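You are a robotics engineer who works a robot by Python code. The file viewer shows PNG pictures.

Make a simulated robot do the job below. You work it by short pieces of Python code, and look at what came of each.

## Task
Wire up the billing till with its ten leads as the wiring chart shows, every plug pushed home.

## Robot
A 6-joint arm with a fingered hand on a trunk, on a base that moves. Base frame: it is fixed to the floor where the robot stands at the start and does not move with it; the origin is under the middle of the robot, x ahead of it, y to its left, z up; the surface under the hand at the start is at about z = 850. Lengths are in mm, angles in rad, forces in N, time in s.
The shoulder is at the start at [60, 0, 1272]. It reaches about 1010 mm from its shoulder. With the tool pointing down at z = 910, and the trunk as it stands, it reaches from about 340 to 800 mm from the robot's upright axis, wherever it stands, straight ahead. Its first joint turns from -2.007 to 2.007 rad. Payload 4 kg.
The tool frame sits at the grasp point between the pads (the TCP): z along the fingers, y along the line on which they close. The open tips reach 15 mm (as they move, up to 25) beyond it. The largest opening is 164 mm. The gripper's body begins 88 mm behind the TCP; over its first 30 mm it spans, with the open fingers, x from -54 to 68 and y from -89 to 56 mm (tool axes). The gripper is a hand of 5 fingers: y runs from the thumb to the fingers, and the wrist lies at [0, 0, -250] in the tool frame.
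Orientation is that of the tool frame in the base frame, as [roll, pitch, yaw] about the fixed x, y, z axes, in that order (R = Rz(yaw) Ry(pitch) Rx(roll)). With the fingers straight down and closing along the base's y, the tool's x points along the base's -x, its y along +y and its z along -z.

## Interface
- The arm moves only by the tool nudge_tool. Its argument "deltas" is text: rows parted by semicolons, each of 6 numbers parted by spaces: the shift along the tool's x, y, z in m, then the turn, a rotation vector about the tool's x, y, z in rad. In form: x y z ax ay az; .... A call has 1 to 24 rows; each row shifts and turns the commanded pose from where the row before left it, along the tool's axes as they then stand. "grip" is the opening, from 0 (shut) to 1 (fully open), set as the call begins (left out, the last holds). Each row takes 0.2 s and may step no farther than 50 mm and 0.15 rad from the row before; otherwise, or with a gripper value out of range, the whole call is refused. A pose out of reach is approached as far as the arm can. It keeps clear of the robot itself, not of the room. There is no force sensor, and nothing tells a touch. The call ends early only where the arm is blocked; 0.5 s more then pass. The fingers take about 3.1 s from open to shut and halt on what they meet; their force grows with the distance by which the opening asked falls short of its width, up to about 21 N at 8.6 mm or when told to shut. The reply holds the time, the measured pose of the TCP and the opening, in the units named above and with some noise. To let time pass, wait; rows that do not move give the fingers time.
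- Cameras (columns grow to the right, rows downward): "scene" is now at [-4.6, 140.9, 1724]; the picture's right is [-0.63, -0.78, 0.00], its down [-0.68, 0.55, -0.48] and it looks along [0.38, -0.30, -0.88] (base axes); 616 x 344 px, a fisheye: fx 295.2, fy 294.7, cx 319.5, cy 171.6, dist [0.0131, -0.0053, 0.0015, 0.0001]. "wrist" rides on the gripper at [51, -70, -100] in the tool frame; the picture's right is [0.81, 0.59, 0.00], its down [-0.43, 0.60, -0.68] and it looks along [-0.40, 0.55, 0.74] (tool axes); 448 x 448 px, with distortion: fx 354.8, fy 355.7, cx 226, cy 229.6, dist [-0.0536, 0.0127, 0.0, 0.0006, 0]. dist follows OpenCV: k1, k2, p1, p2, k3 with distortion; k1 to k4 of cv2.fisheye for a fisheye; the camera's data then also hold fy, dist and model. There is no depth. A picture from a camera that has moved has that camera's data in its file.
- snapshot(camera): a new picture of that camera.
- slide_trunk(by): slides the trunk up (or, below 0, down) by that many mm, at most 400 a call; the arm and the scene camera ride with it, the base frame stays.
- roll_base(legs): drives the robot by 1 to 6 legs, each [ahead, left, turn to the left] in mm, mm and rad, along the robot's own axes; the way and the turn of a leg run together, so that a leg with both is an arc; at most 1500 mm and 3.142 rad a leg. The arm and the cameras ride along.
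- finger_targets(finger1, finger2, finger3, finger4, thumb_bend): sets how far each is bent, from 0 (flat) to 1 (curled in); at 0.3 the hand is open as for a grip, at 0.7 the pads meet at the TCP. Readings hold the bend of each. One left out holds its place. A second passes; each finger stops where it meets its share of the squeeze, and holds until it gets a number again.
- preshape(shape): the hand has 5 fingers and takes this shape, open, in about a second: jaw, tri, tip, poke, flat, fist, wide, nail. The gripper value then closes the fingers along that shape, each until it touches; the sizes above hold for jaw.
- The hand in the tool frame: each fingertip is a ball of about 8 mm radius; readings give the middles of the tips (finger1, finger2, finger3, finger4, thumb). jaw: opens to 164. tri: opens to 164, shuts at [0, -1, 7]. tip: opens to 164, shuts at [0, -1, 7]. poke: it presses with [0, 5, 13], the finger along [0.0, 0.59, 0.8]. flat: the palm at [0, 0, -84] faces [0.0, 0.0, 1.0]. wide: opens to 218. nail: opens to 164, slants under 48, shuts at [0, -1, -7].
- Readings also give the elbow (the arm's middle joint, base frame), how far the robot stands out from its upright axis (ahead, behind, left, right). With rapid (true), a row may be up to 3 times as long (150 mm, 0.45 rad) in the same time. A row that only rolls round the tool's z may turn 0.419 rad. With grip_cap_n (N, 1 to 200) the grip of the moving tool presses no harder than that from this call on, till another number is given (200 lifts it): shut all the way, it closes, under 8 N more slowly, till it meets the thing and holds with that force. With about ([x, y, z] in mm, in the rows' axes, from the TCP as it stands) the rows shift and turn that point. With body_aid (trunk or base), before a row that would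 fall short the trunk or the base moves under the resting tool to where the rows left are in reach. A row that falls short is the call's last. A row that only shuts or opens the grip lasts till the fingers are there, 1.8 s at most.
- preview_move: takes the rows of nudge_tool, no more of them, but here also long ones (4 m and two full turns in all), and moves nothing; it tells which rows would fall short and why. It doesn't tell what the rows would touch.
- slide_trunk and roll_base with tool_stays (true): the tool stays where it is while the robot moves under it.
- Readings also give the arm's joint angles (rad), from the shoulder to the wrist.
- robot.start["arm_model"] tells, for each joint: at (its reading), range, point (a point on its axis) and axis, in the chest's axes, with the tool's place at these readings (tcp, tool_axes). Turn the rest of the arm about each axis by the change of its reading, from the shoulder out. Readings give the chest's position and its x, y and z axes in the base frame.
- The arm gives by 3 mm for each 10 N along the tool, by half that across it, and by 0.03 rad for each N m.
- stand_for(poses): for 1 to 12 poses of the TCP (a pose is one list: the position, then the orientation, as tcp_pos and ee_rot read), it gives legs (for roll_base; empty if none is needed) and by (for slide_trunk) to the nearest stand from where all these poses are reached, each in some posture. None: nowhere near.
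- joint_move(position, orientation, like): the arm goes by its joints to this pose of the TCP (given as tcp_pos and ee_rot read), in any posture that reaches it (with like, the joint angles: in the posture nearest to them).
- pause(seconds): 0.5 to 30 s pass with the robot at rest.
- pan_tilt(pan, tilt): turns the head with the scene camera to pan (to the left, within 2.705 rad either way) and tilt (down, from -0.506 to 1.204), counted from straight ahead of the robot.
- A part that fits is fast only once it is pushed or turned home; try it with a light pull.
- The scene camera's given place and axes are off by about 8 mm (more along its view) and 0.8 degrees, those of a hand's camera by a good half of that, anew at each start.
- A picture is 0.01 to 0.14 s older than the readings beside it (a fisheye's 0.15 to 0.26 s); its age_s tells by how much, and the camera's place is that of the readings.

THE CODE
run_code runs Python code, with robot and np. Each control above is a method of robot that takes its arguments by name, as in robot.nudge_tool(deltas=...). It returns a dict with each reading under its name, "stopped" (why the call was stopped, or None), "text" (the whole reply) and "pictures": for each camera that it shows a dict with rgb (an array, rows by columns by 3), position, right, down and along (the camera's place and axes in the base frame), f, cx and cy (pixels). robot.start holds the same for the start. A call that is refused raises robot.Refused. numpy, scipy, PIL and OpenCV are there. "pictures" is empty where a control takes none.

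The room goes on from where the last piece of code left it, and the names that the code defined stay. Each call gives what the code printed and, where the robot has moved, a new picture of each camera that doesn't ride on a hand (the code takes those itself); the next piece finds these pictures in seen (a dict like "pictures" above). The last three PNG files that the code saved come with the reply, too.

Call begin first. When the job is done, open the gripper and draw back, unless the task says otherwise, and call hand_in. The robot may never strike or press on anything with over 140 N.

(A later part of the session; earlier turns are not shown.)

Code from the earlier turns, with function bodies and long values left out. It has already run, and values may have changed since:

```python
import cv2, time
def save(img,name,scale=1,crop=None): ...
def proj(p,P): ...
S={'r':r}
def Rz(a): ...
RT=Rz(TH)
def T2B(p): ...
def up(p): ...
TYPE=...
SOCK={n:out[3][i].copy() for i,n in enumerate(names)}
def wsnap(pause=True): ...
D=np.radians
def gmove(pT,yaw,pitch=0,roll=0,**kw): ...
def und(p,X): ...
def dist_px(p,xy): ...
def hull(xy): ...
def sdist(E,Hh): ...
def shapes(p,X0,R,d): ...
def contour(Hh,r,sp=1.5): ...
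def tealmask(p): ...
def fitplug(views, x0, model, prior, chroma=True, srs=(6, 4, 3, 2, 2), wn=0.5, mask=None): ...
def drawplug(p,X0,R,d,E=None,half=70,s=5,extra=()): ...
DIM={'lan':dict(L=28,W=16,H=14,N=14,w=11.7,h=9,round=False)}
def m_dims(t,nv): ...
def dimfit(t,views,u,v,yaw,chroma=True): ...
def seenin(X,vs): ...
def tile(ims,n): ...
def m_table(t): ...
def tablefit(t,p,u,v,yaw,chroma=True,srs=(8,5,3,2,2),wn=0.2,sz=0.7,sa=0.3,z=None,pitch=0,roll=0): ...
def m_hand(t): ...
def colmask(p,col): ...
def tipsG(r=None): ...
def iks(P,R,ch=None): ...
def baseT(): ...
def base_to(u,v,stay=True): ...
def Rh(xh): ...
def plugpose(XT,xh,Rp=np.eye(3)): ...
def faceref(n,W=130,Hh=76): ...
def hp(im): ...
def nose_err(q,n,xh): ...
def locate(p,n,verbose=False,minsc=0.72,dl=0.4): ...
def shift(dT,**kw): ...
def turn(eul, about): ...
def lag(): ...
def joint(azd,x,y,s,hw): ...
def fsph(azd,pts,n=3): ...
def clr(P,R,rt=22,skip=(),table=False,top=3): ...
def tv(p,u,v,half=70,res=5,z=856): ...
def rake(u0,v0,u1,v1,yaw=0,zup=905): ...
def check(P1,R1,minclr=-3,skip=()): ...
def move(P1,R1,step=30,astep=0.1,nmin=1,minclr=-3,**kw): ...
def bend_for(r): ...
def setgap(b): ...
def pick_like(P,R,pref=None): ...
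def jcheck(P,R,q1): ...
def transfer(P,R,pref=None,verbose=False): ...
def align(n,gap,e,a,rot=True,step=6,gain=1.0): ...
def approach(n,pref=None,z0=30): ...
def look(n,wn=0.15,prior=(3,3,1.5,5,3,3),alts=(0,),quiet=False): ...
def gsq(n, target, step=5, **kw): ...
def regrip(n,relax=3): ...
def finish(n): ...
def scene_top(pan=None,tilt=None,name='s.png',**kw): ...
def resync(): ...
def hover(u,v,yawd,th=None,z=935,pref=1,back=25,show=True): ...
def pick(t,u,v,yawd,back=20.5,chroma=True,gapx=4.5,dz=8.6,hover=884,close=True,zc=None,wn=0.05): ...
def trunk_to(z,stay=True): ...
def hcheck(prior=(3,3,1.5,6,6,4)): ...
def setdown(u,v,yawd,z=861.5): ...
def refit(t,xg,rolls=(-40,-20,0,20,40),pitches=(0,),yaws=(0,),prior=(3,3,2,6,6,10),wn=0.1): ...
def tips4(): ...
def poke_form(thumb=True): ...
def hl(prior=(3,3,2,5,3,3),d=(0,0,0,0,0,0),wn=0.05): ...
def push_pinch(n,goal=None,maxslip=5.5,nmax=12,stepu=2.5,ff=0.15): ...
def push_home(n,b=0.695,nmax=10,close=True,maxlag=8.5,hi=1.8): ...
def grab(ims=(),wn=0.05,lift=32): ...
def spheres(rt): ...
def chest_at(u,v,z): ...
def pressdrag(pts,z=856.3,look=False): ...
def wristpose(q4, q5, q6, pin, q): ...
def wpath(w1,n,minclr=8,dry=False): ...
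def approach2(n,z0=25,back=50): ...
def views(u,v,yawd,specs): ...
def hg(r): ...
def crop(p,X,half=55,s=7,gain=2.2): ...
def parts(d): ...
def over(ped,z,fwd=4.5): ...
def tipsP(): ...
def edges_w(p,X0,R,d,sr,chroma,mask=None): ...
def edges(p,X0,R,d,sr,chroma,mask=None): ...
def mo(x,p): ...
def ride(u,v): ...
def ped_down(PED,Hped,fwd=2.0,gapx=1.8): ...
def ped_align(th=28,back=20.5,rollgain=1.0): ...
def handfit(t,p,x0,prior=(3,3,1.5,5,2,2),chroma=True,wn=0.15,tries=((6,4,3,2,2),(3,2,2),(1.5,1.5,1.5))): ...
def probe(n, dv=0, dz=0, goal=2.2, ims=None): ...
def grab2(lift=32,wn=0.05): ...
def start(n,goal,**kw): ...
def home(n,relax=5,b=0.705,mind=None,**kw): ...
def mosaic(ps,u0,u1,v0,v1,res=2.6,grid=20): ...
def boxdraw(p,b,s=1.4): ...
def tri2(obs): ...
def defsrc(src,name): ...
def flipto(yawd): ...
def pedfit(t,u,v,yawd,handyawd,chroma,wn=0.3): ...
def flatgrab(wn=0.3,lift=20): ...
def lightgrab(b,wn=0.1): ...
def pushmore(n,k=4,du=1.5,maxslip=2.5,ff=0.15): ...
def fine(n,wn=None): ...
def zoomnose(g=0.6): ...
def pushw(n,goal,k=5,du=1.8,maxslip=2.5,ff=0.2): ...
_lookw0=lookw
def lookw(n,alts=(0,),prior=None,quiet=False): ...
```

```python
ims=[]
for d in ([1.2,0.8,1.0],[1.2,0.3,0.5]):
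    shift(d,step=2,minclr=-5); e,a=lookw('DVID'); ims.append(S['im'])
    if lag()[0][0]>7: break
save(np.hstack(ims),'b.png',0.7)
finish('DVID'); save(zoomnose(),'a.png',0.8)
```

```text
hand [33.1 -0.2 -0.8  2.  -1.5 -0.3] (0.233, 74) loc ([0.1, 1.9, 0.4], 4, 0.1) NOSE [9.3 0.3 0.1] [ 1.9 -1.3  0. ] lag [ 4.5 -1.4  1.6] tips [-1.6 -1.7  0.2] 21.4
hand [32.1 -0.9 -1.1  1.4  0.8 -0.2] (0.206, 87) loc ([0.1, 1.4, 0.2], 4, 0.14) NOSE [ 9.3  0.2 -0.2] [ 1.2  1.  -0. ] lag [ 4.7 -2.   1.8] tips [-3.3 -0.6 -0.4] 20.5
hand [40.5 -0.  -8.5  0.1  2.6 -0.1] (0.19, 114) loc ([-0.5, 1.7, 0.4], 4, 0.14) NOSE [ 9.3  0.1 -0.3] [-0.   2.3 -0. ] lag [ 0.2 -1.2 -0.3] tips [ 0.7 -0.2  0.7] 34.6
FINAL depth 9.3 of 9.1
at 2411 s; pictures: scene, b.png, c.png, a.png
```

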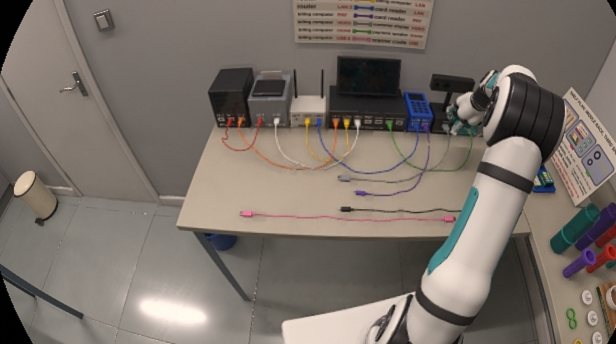

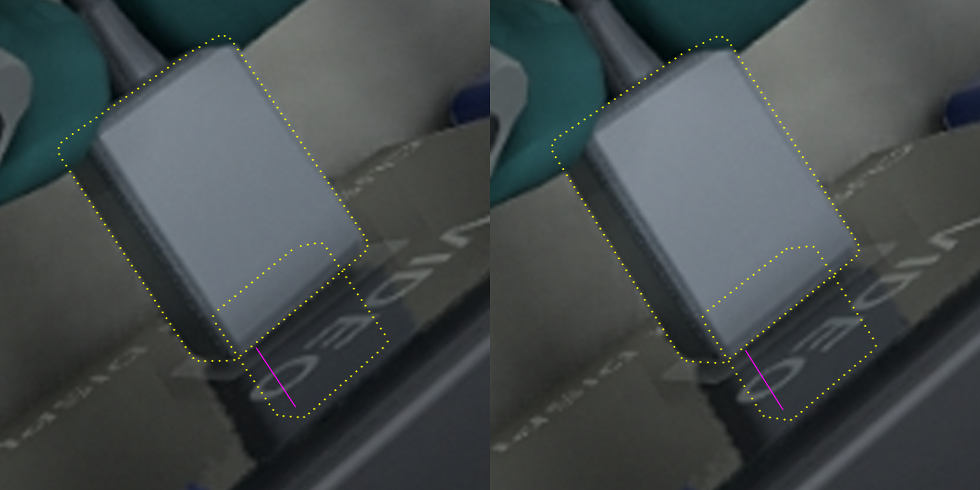

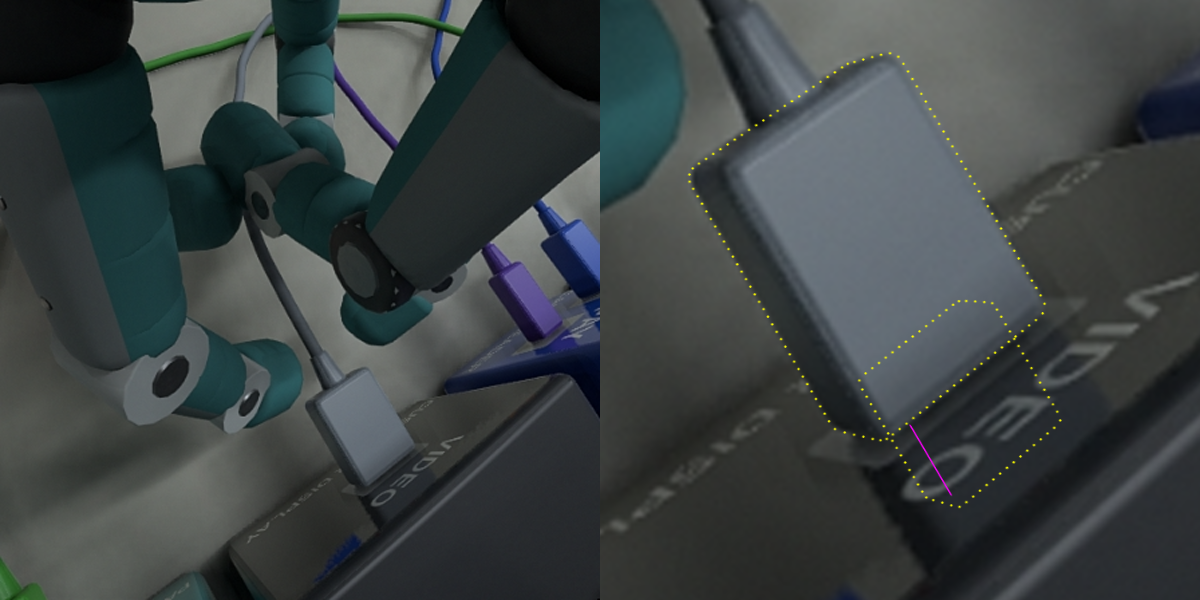

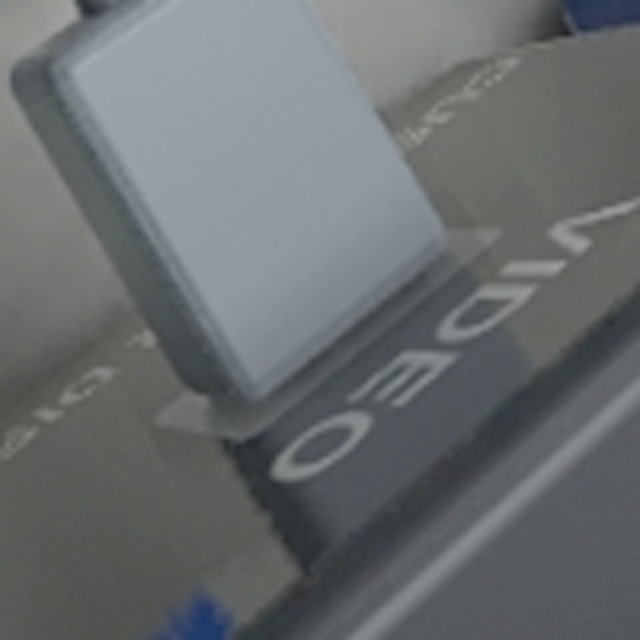

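```python
shift([-50,0,10],step=25)
trunk_to(1170); resync()
gmove([620,-200,1000],D(5))
ride(2,190)
hover(572,112,90,th=29,z=940,pref=1,show=False); print(S['r']['joint angles'])
p1=S['p']; gmove([520,40,935],D(85)); p2=wsnap(); gmove([470,80,935],D(88)); p3=wsnap()
save(mosaic([p1,p2,p3],430,640,-20,170,res=4.5,grid=10),'c.png')
```

```text
base (array([ -0.903, 189.467]), -0.005) [0.703, 0.377, 0.0, 1.972, -2.491, -0.429, -1.093]
clear at pick [(9.0, 'c2', 'table'), (9.0, 'c3', 'table')]
to [0.7  0.68 0.   1.66 0.51 1.1  0.81] (83.3, 'c3', 'table') 918 
[0.696, 0.674, 0.0, 1.667, 0.51, 1.093, 0.817]
at 2430 s; pictures: scene, c.png
```

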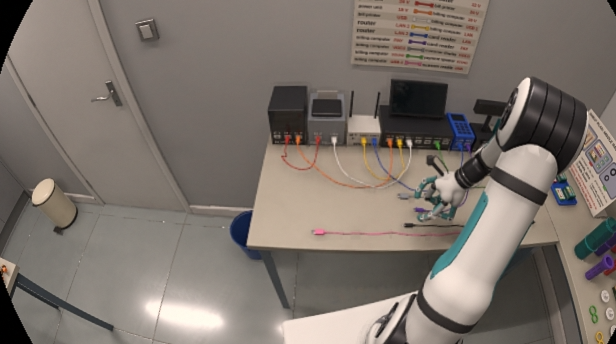

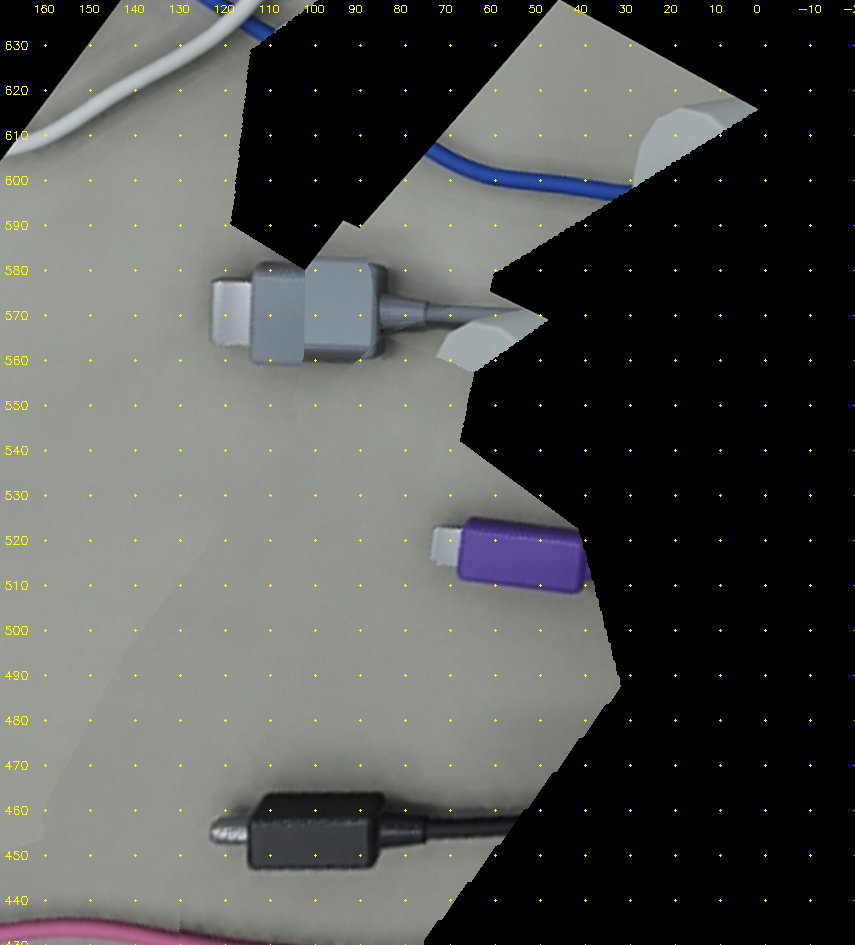

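```python
PED=pedfit('pay',518,67,84,85,True,wn=0.1); print(PED)
gmove([550,70,905],D(88))
pick('vid',570,114,90,back=19.5,dz=7.5,gapx=1.5,close=False,chroma=False,wn=0.3)
```

```text
ped [517.9  67.7 854.9  83.1  -0.    0. ] (129, 0.128)
[517.873  67.727 854.906  83.074  -0.011   0.021]
table [570.6 114.1 856.3  88.    0.   -0. ] (167, 0.246)
low [ 17.8  -0.  -15.6  -0.5   0.   -0. ] (139, 0.245, 60)
down 858.4 [20.  -1.3 -1.7  0.5  0.  -0. ] (181, 0.302, 68) [[1.5, -21.6, 1.5], [1.0, 21.1, 1.9]]
at 2440 s; pictures: scene, a.png, b.png
```

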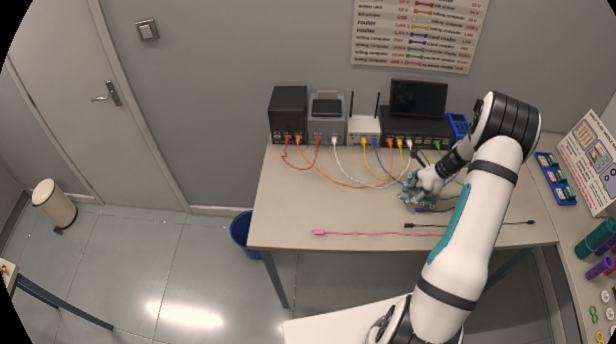

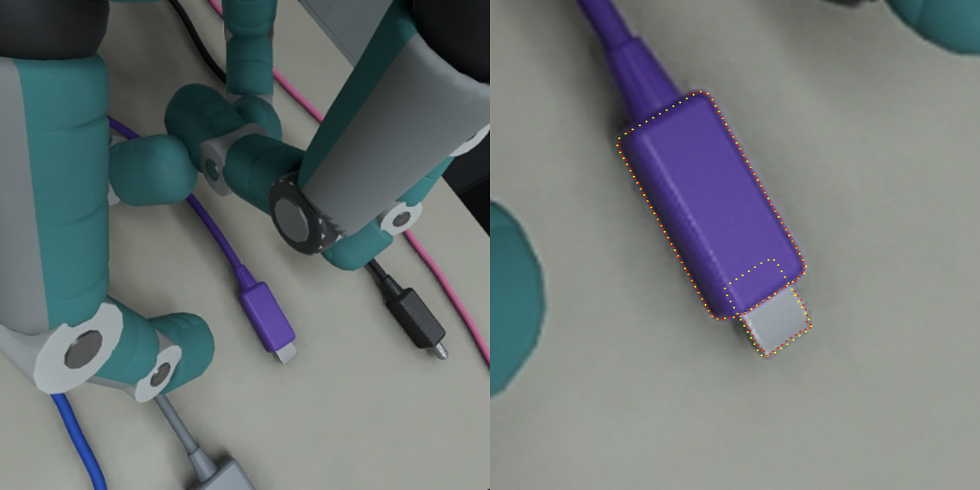

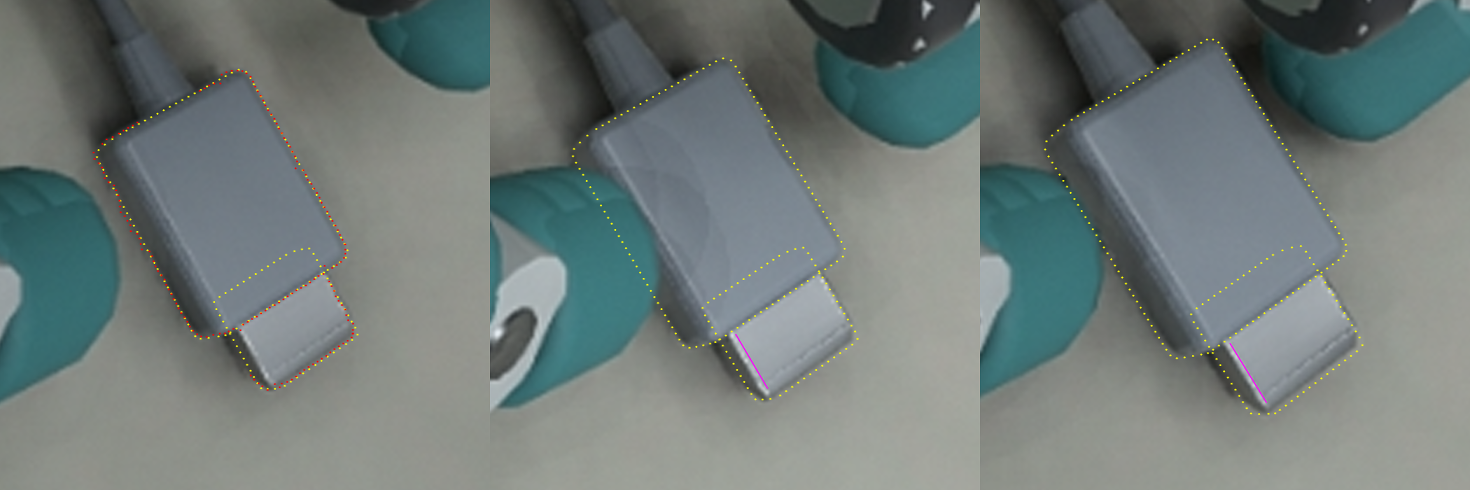

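```python
lightgrab(0.695,wn=0.3)
if np.diff(tipsG()[:,1])[0]>28:
    gmove([555,85,892],D(88),step=6); gmove([525,45,892],D(85),step=6); gmove([513,25,892],D(83),step=6); gmove([515,47,890],D(83),step=5)
    im=hl(wn=0.3); save(np.hstack([cv2.resize(up(S['p']),(700,700),interpolation=cv2.INTER_CUBIC),im]),'b.png',0.8)
```

```text
hand [20.8 -1.6 -5.   0.1  1.6 -0. ] (0.241, 59) [[1.6, -15.8, -2.7], [1.3, 16.0, -3.8]] tips over centre 1.2 gap 31.8 z 862.0
hand [20.6 -0.4 -7.6  0.2  3.8 -0. ] (0.214, 56) [[1.6, -15.8, -3.8], [1.9, 17.1, -4.2]] tips over centre 2.3 gap 32.9 z 864.4
hand [20.8 -1.6 -8.2 -0.4  1.5  0. ] (0.23, 62) [[1.6, -15.8, -3.8], [1.9, 17.1, -4.2]] tips over centre 3.7 gap 32.9 z 867.2
hand [20.9 -0.6 -8.3  0.2  1.5  0. ] (0.214, 58) [[1.6, -15.8, -3.8], [1.9, 17.1, -4.2]] tips over centre 3.8 gap 32.9 z 873.4
hand [ 21.3   0.3 -10.    0.6   0.6   0. ] (0.184, 57) [[1.6, -15.8, -3.8], [1.9, 17.1, -4.2]] tips over centre 5.7 gap 32.9 z 882.9
[[-20.0, -15.9, 5.9], [-19.3, 17.0, 5.6]]
hand [21.2  0.  -9.6  0.2  0.3 -0. ] (0.223, 58) [[1.6, -15.8, -3.8], [1.9, 17.1, -4.2]] tips over centre 5.5 gap 32.9 z 890.5
at 2457 s; pictures: scene, a.png, b.png
```

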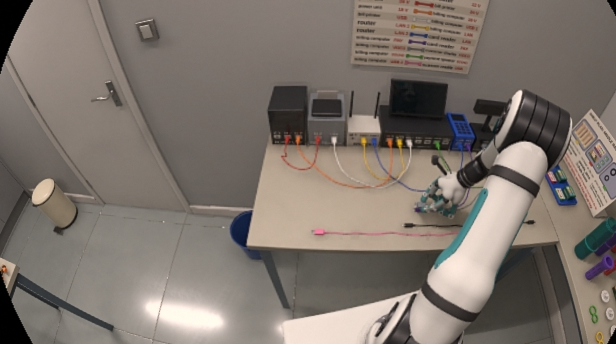

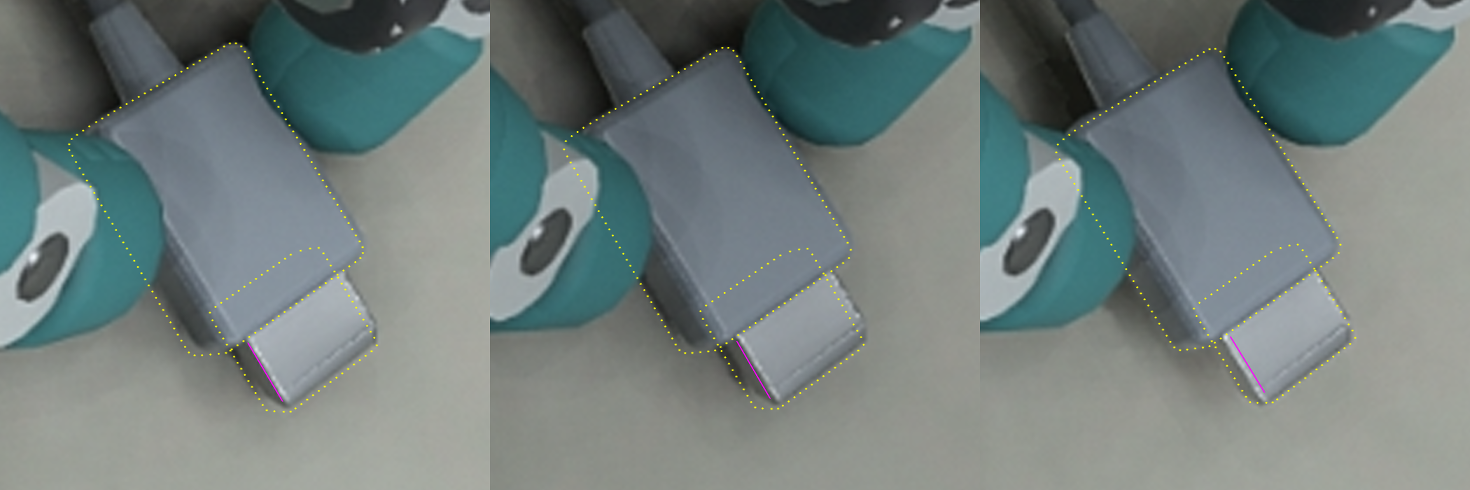

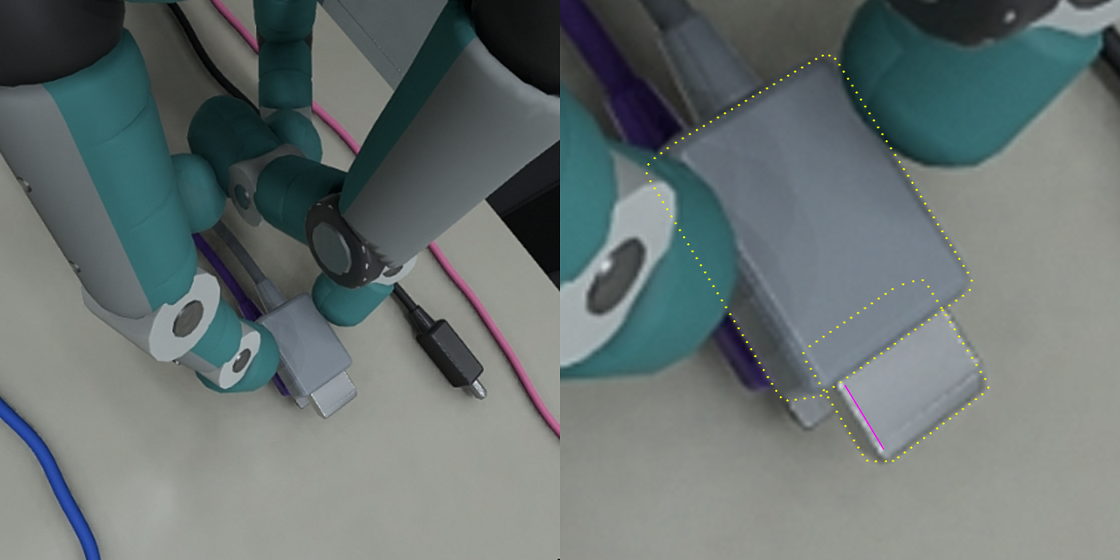

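```python
def pedcheck(t,PED):
    p=S['p']; return drawplug(p,T2B(PED[:3]),RT@Rz(D(PED[3])),DIM[t])
save(pedcheck('pay',PED),'a.png')
```

```text
at 2457 s; pictures: a.png
```

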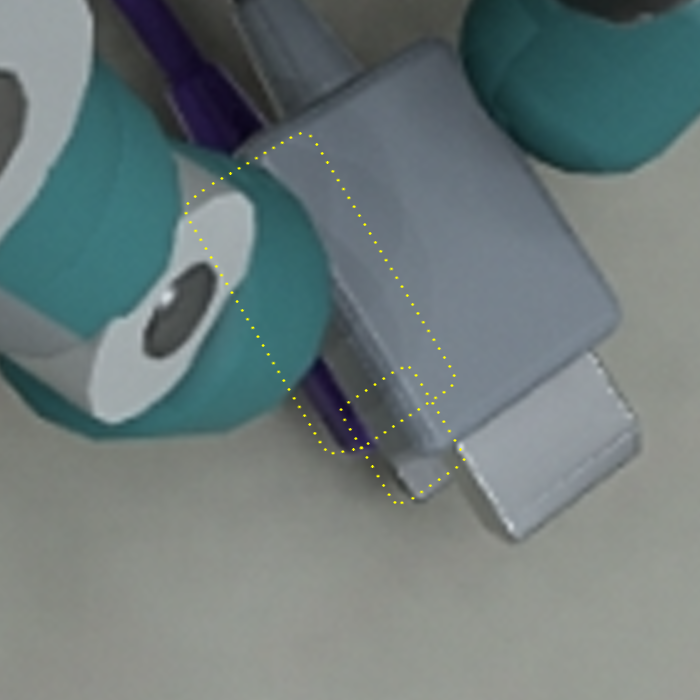

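```python
PED[0]-=1.2
ped_down(PED,9.2,fwd=1.0,press=2.0,gapx=1.5)
save(np.hstack([cv2.resize(up(S['p']),(700,700),interpolation=cv2.INTER_CUBIC),S['im']]),'a.png',0.8)
if abs(S['on'][2]-865.5)<2.5 and S['on'][4]<6:
    S['on'][4:]=0; ped_align(29,21.5,0); S['xh'][5]=0; im=hl(wn=.3); print(tipsP())
```

```text
hand [21.2  0.  -9.6  0.2  0.5 -0. ] (0.187, 61) [[1.6, -15.8, -3.8], [1.9, 17.1, -4.2]] tips over centre 5.4 gap 32.9 z 886.4
err [-0.3 -0.4  0.1]
refit [21.8  0.5 -8.1  1.5  1.4 -0. ] (170, 0.281, 65) [[1.8, -20.7, 2.3], [1.6, 20.5, 1.1]]
[[-20.8, -20.6, 9.8], [-20.0, 20.5, 8.7]]
on [516.8  70.  864.7  84.2   1.3   0.4] expected z 864.7
refit [22.   0.   0.   0.3  1.4  0. ] (179, 0.272, 72) [[1.8, -20.7, 2.3], [1.6, 20.5, 1.1]]
[[-20.3, -20.6, 1.8], [-20.3, 20.6, 0.6]]
on [517.5  70.6 864.5  84.3   1.4   0.2]
hand [21.9  0.1 -0.2  0.5  2.   0. ] (0.275, 72) [[1.8, -20.7, 2.3], [1.6, 20.5, 1.1]] tips over centre 1.2 gap 41.2 z 864.5
[[-20.3, -20.6, 1.8], [-20.2, 20.6, 0.6]]
at 2464 s; pictures: scene, a.png, b.png
```

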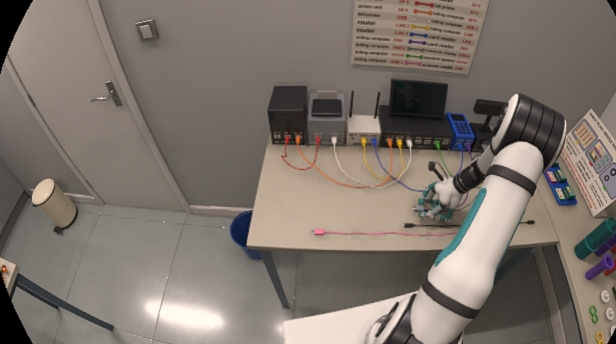

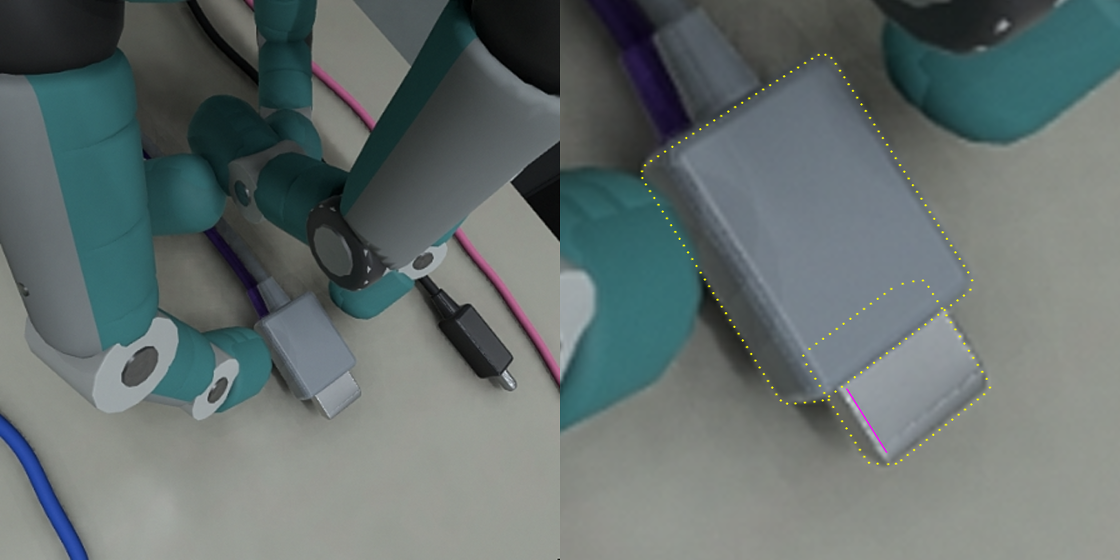

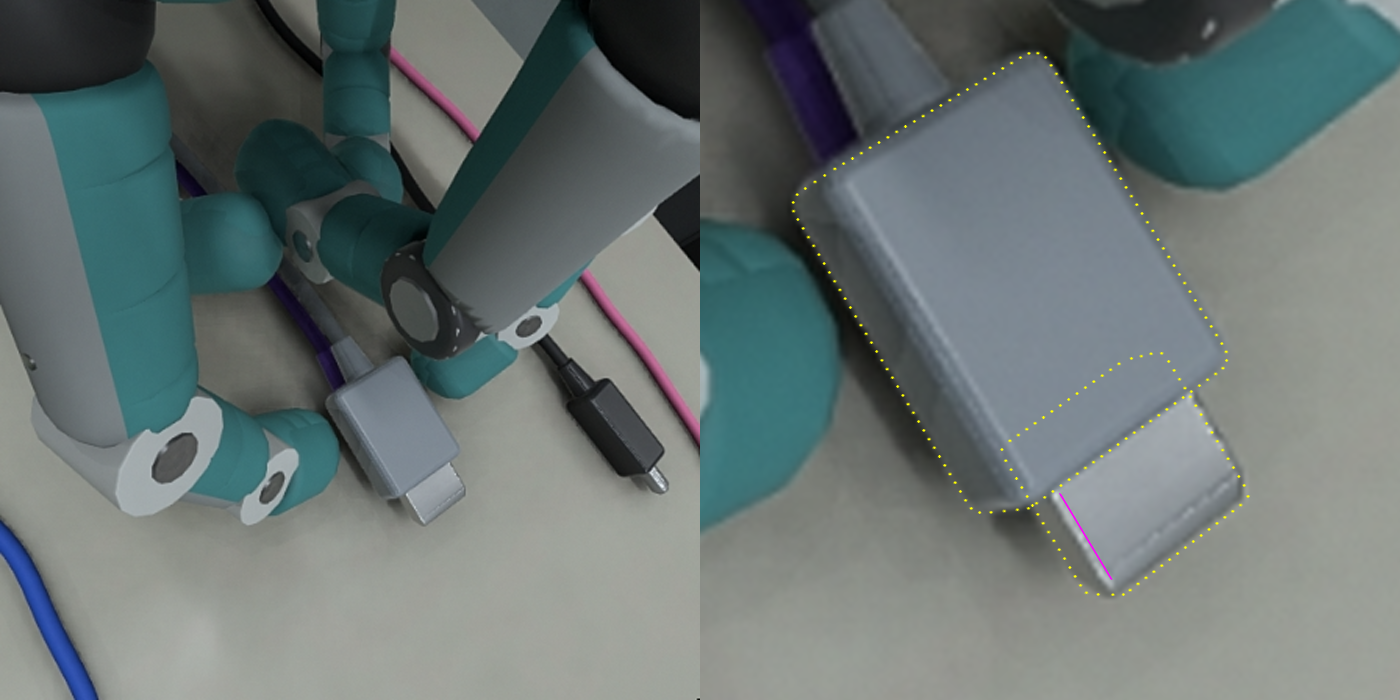

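```python
shift([-0.7,-0.5,-0.3],step=2); S['xh'][1]-=0.7
grab(wn=.3,lift=20); print(tipsP())
gmove([560,55,915],D(70),step=12); gmove([630,45,925],D(40),step=15); gmove([680,10,925],D(15),step=15); gmove([710,-18,922],D(2),step=15)
print(S['r']['joint angles'])
im=hl(wn=0.3); print(tipsP()); save(np.hstack([cv2.resize(up(S['p']),(700,700),interpolation=cv2.INTER_CUBIC),im]),'a.png',0.8)
trunk_to(1060); resync(); print(S['r']['joint angles'])
xh=S['xh']; print(clr(*plugpose(SOCK['CVID']+[-4,0,0],xh),18,top=4))
```

```text
hand [19.6  0.8 -1.4  1.3  2.9  0. ] (0.189, 64) [[-2.6, -16.8, 1.9], [-3.1, 16.8, 1.9]] tips over centre 2.1 gap 33.6 z 864.3
hand [20.   0.  -1.2  0.8  3.1  0. ] (0.199, 67) [[-1.7, -16.6, 0.1], [-2.2, 16.2, -0.1]] tips over centre -0.0 gap 32.8 z 890.3
[[-22.0, -16.3, 0.0], [-22.0, 16.5, -0.1]]
[0.656, 0.707, 0.0, 1.662, 0.616, 0.374, 2.161]
hand [19.7 -0.2 -0.3  1.5  4.7  0. ] (0.188, 71) [[-1.7, -16.6, 0.1], [-2.2, 16.2, -0.1]] tips over centre -1.5 gap 32.8 z 922.6
[[-21.8, -15.9, -1.4], [-21.4, 16.9, -1.5]]
[0.66, 0.538, 0.0, 1.637, 0.422, 0.546, 2.374]
[(-2.4, 'f1', 'CSND'), (2.2, 'f1', 'CSNDc'), (14.0, 'f4', 'C'), (14.9, 'f1', 'C')]
at 2480 s; pictures: scene, b.png, a.png
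```

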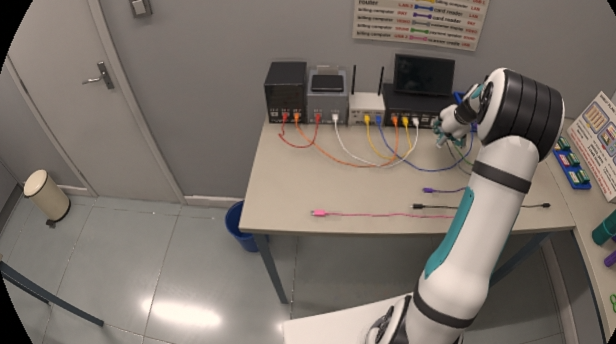

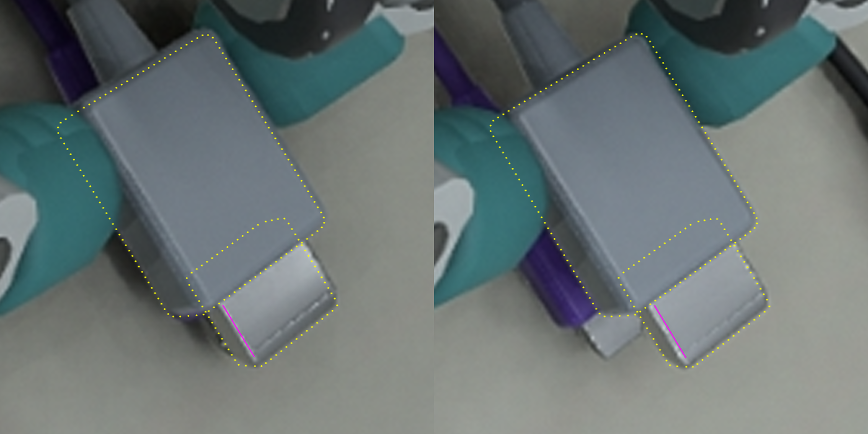

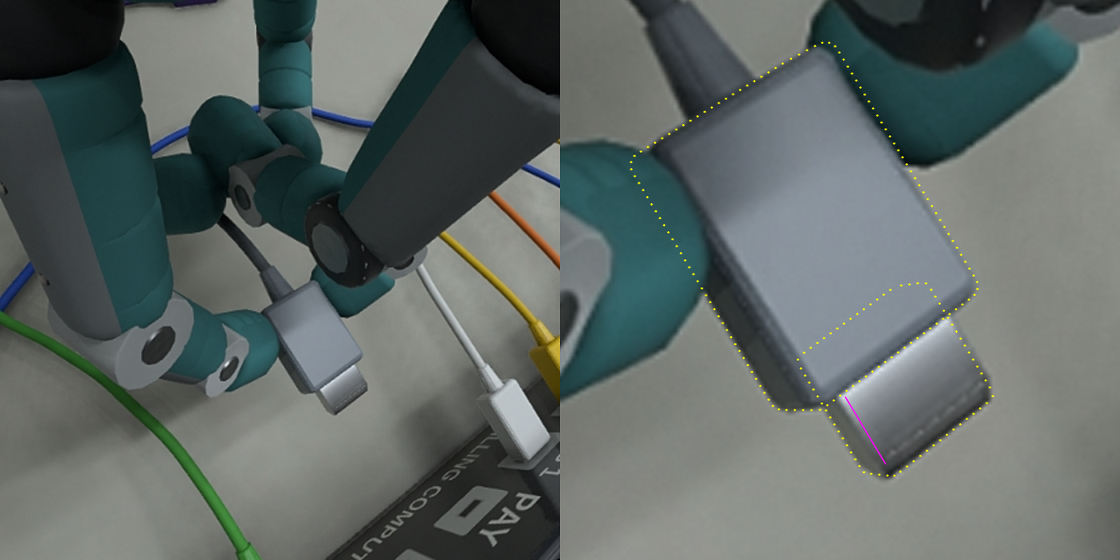

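```python
approach2('CVID'); save(np.hstack([cv2.resize(up(S['p']),(700,700),interpolation=cv2.INTER_CUBIC),S['im']]),'a.png',0.8)
```

```text
hand [19.7 -0.1 -0.5  1.5  5.1  0. ] (145, 0.167, 73)
hand [19.7 -0.1 -0.5  1.4  5.3  0. ] (0.19, 62) loc ([0.1, 1.6, -0.2], 12, 0.15) NOSE [-20.4  -0.3  -0.7] [-0.2  0.6  0.2] lag [0.4 0.1 0.5] tips [-2.  -0.2 -0. ]
hand [19.7 -0.1 -0.6  1.3  5.4  0. ] (0.207, 60) loc ([1.7, 1.0, 0.1], 11, 0.15) NOSE [-10.3   1.1   0.4] [ 0.2 -0.2 -0.3] lag [ 0.7 -0.8  0.1] tips [-2.  -0.2 -0. ]
hand [19.7 -0.  -1.   1.4  6.1  0. ] (0.205, 59) loc ([1.1, 1.4, -0.5], 9, 0.18) NOSE [-1.5  0.1 -1.4] [ 0.3  0.5 -0.3] lag [-0.2 -0.7  1. ] tips [-2.  -0.2 -0. ]
hand [19.7  0.  -1.   1.4  6.   0. ] (0.22, 61) loc ([0.5, 1.1, -0.2], 9, 0.16) NOSE [-1.5 -0.3 -0.6] [ 0.3  0.4 -0.3] lag [-0.7 -0.4  1.5] tips [-2.  -0.2 -0. ]
hand [19.7 -0.  -1.   1.4  6.2  0. ] (0.185, 61) loc ([0.9, 0.9, 0.3], 10, 0.16) NOSE [-2.6  0.6  0.5] [ 0.2  0.6 -0.3] lag [-0.2 -1.1  1. ] tips [-2.  -0.2 -0. ]
[0.627, 0.672, 0.0, 1.527, 0.522, 0.415, 2.356]
at 2487 s; pictures: scene, b.png, a.png
```

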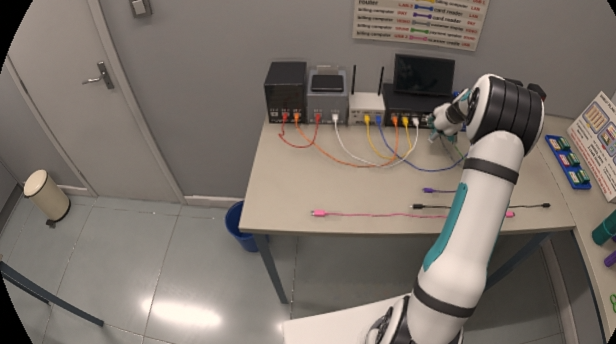

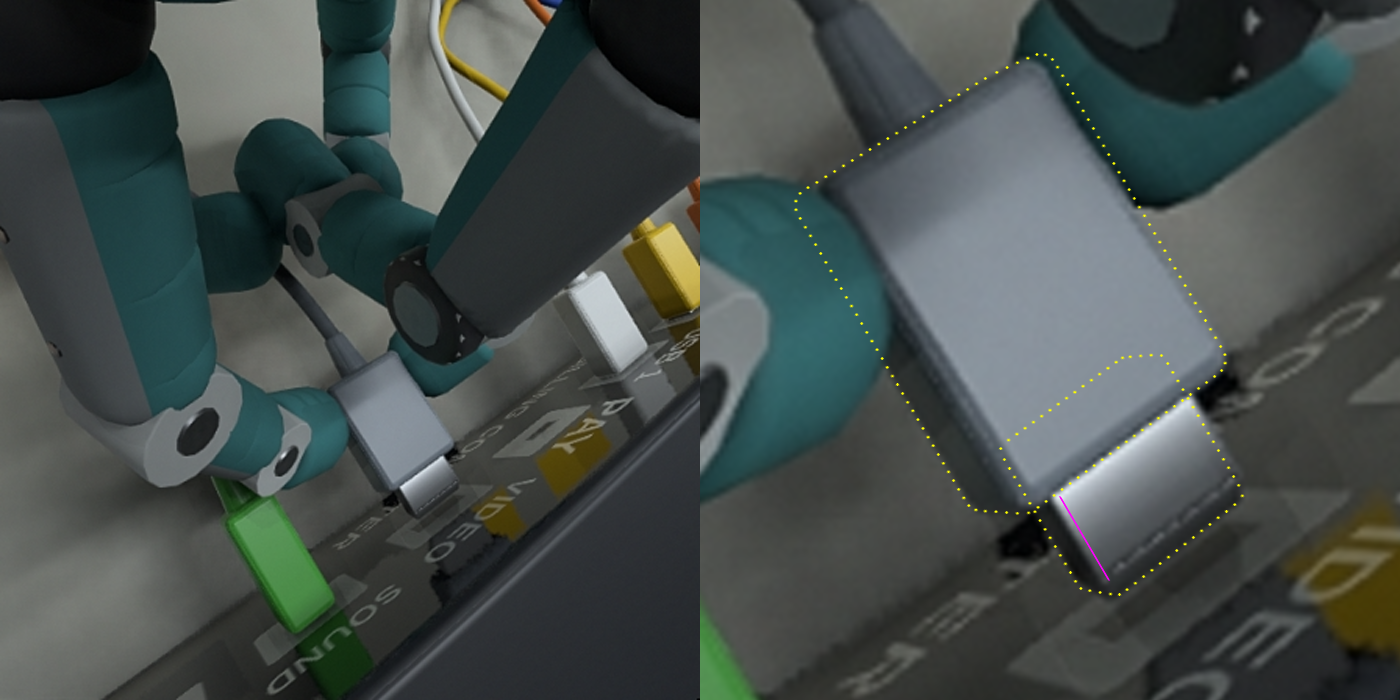

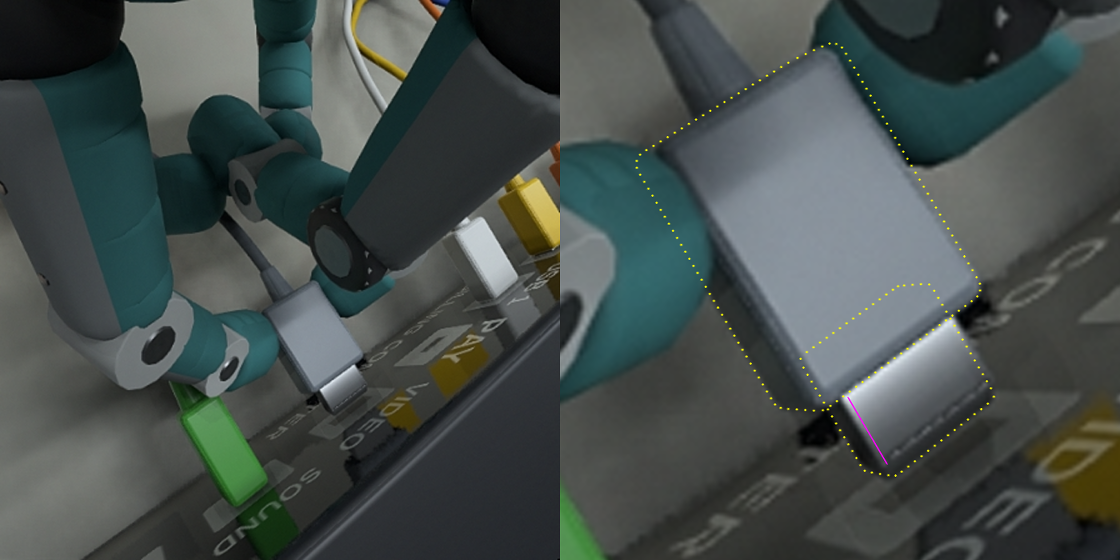

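```python
XH0=S['xh'].copy()
shift([2.0,-0.5,-0.2],step=2,minclr=-6); e,a=look('CVID',0.1)
shift([2.2,-e[1]*0.5,-e[2]*0.4],step=2,minclr=-6); S['depth']=1.3; S['sroll']=0; e,a=lookw('CVID',alts=(0,-1))
pushw('CVID',4.0,k=6,du=1.8)
```

```text
hand [19.7  0.  -1.   1.5  6.   0. ] (0.204, 62) loc ([1.0, 0.3, -0.5], 10, 0.16) NOSE [-1.   0.2  0.4] [ 0.4  0.4 -0.3] lag [ 0.2 -1.1  1. ] tips [-2.  -0.2 -0. ]
hand [18.3 -0.1 -0.7  1.7  5.9  0.2] (0.229, 53) loc ([0.8, 1.1, 0.1], 10, 0.14) NOSE [0.4 0.9 0.3] [ 0.6  0.3 -0.1] lag [-0.3 -2.   1.1] tips [-3.4 -0.3 -0.6] 32.4
hand [17.1  0.  -1.2  1.6  6.6  0.3] (0.199, 58) loc ([0.8, 1.5, 0.1], 10, 0.15) NOSE [0.4 0.6 0.1] [ 0.5  1.  -0.1] lag [ 0.3 -1.4  0.8] tips [-3.4 -0.3 -0.6] 32.4
   rel 20.5 [[-21.0, -15.9, -2.1], [-19.9, 16.4, -1.5]]
hand [15.5 -0.  -0.7  1.6  5.5  0.2] (0.202, 56) loc ([0.2, 1.7, -0.2], 8, 0.13) NOSE [0.4 0.5 0.2] [ 0.5 -0.2 -0. ] lag [ 0.5 -1.1  1.1] tips [-3.8 -0.5 -1.9] 31.6
   rel 19.3 [[-19.6, -15.7, -2.6], [-18.6, 15.8, -3.5]]
hand [14.3 -0.4 -1.   1.2  4.9  0.2] (0.219, 52) loc ([0.0, 1.9, -0.6], 9, 0.17) NOSE [0.4 0.5 0.4] [-0.  -0.6  0. ] lag [ 1.  -1.5  0.8] tips [-4.7  0.1 -1.1] 31.4
   rel 19.0 [[-18.9, -14.8, -2.2], [-18.9, 16.6, -1.3]]
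at 2493 s; pictures: scene, b.png
```

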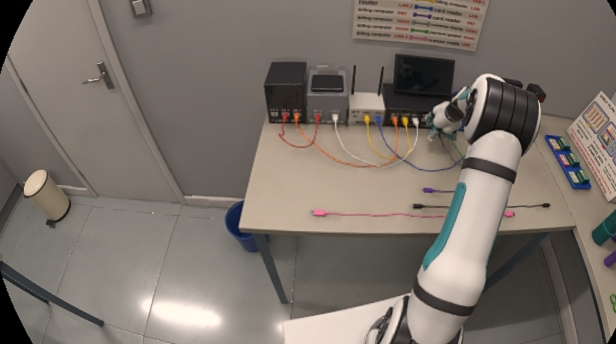

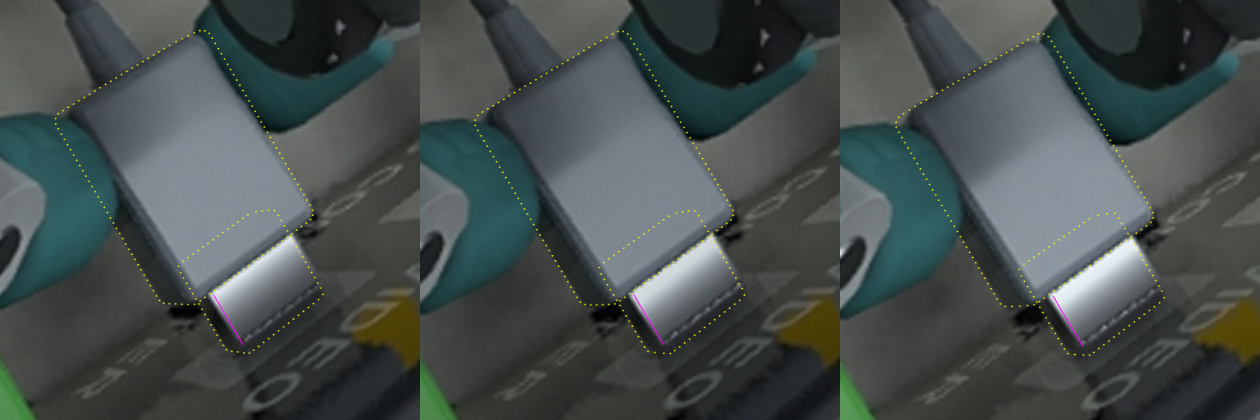

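```python
shift([-8,0,0],step=2,minclr=-8); S['xh'][0]=17.5
e,a=look('CVID',0.3,alts=(0,1.5,-1.5)); print(tipsP())
save(np.hstack([zoomnose(),cv2.resize(S['im'],(800,800))]),'a.png')
```

```text
hand [17.9  0.9 -2.9  1.4  0.   0.2] (0.23, 56) loc ([0.4, 0.2, -0.0], 10, 0.17) NOSE [-2.1  1.7 -0. ] [ 0.3 -5.6 -0. ] lag [-0.7 -1.2  0.5] tips [-3.3 -0.3 -0.8]
[[-21.2, -16.9, 2.1], [-21.2, 15.5, 2.1]]
at 2495 s; pictures: scene, a.png
```

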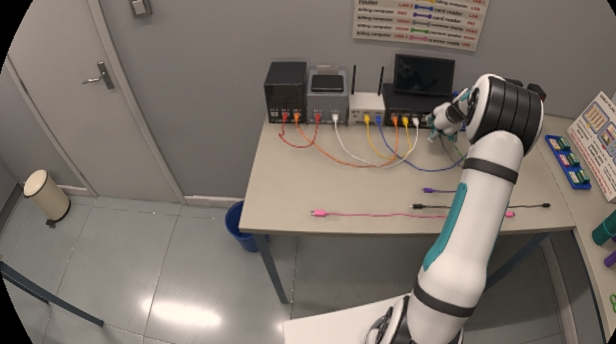

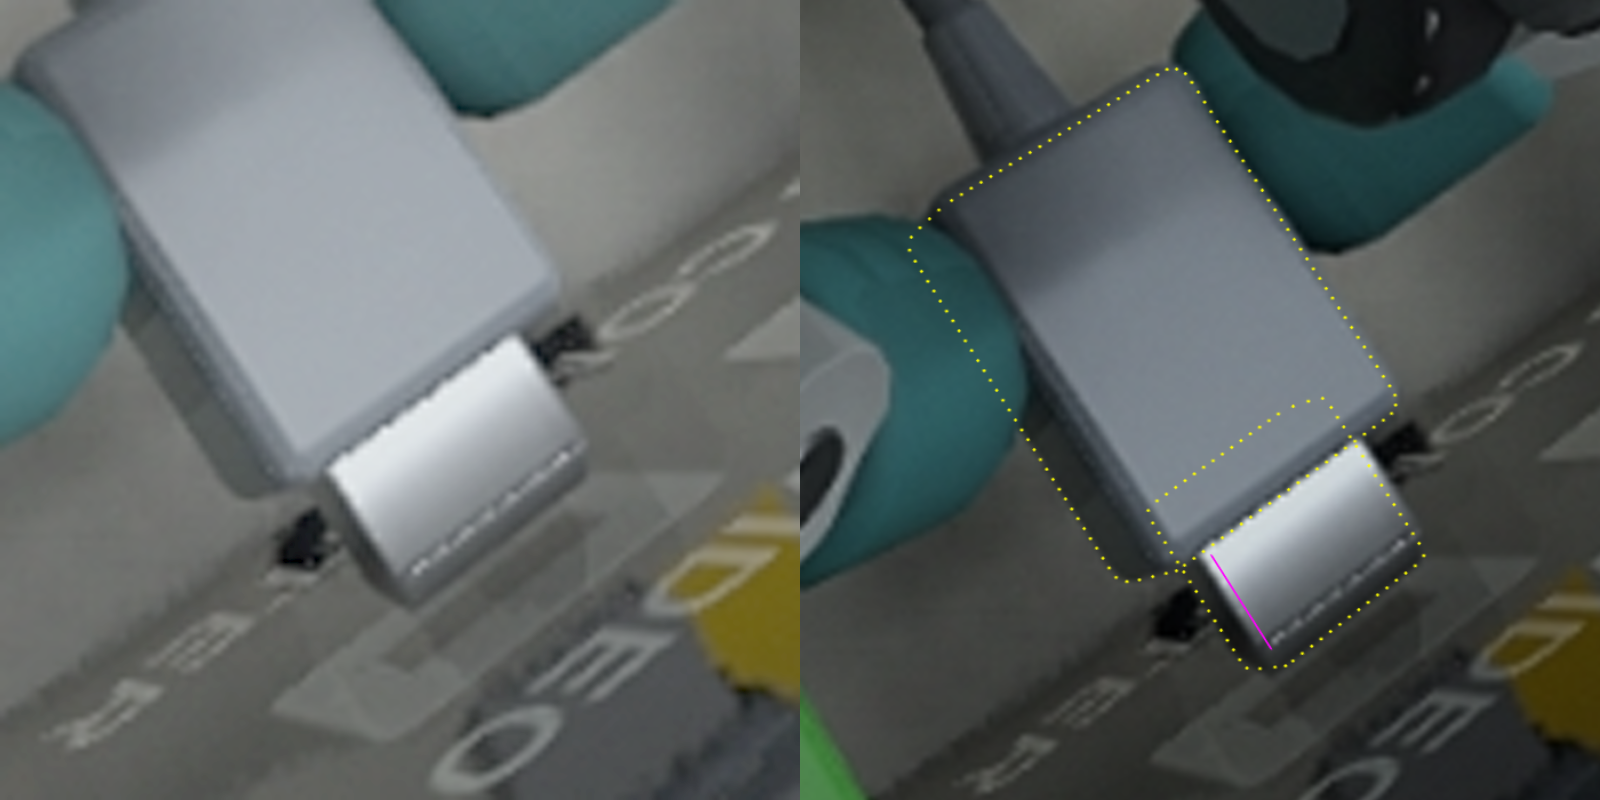

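```python
p=wsnap(); q,inf=locate(p,'CVID'); print(inf)
ims=[]
for z0,pt in ((-1.0,6),(-1.8,6),(-1.0,3),(-1.8,3),(-1.8,0)):
    x,im,st=handfit('vid',p,np.array([17.9,0,z0,1.4,pt,0]),(2,1,0.15,3,0.3,1),False,0.3,tries=((3,2,2),(1.5,1.5,1.5))); e,a=nose_err(q,'CVID',x); print(x.round(1),st,e.round(1),a.round(1)); ims.append(im)
save(np.hstack([ims[0],ims[3],ims[4]]),'a.png',0.8)
```

```text
([0.4, 0.3, -0.0], [-1.0, 3.0, -0.0], 0.31, 10, 0.17)
[17.2  0.1 -1.   2.   6.   0. ] (137, 0.276, 50) [-3.   1.   0.8] [ 0.9  0.4 -0.3]
[17.2  0.4 -1.8  2.6  6.   0. ] (135, 0.292, 50) [-2.9  1.4  0. ] [ 1.5  0.4 -0.4]
[17.3  0.2 -1.   2.   3.   0. ] (134, 0.254, 46) [-2.8  1.1  1.3] [ 0.9 -2.7 -0.3]
[17.5  0.5 -1.8  2.3  2.9  0. ] (139, 0.281, 49) [-2.6  1.4  0.5] [ 1.2 -2.7 -0.3]
[17.7  0.6 -1.8  1.4 -0.   0. ] (134, 0.233, 53) [-2.4  1.3  1. ] [ 0.3 -5.6 -0.2]
at 2495 s; pictures: scene, a.png
```

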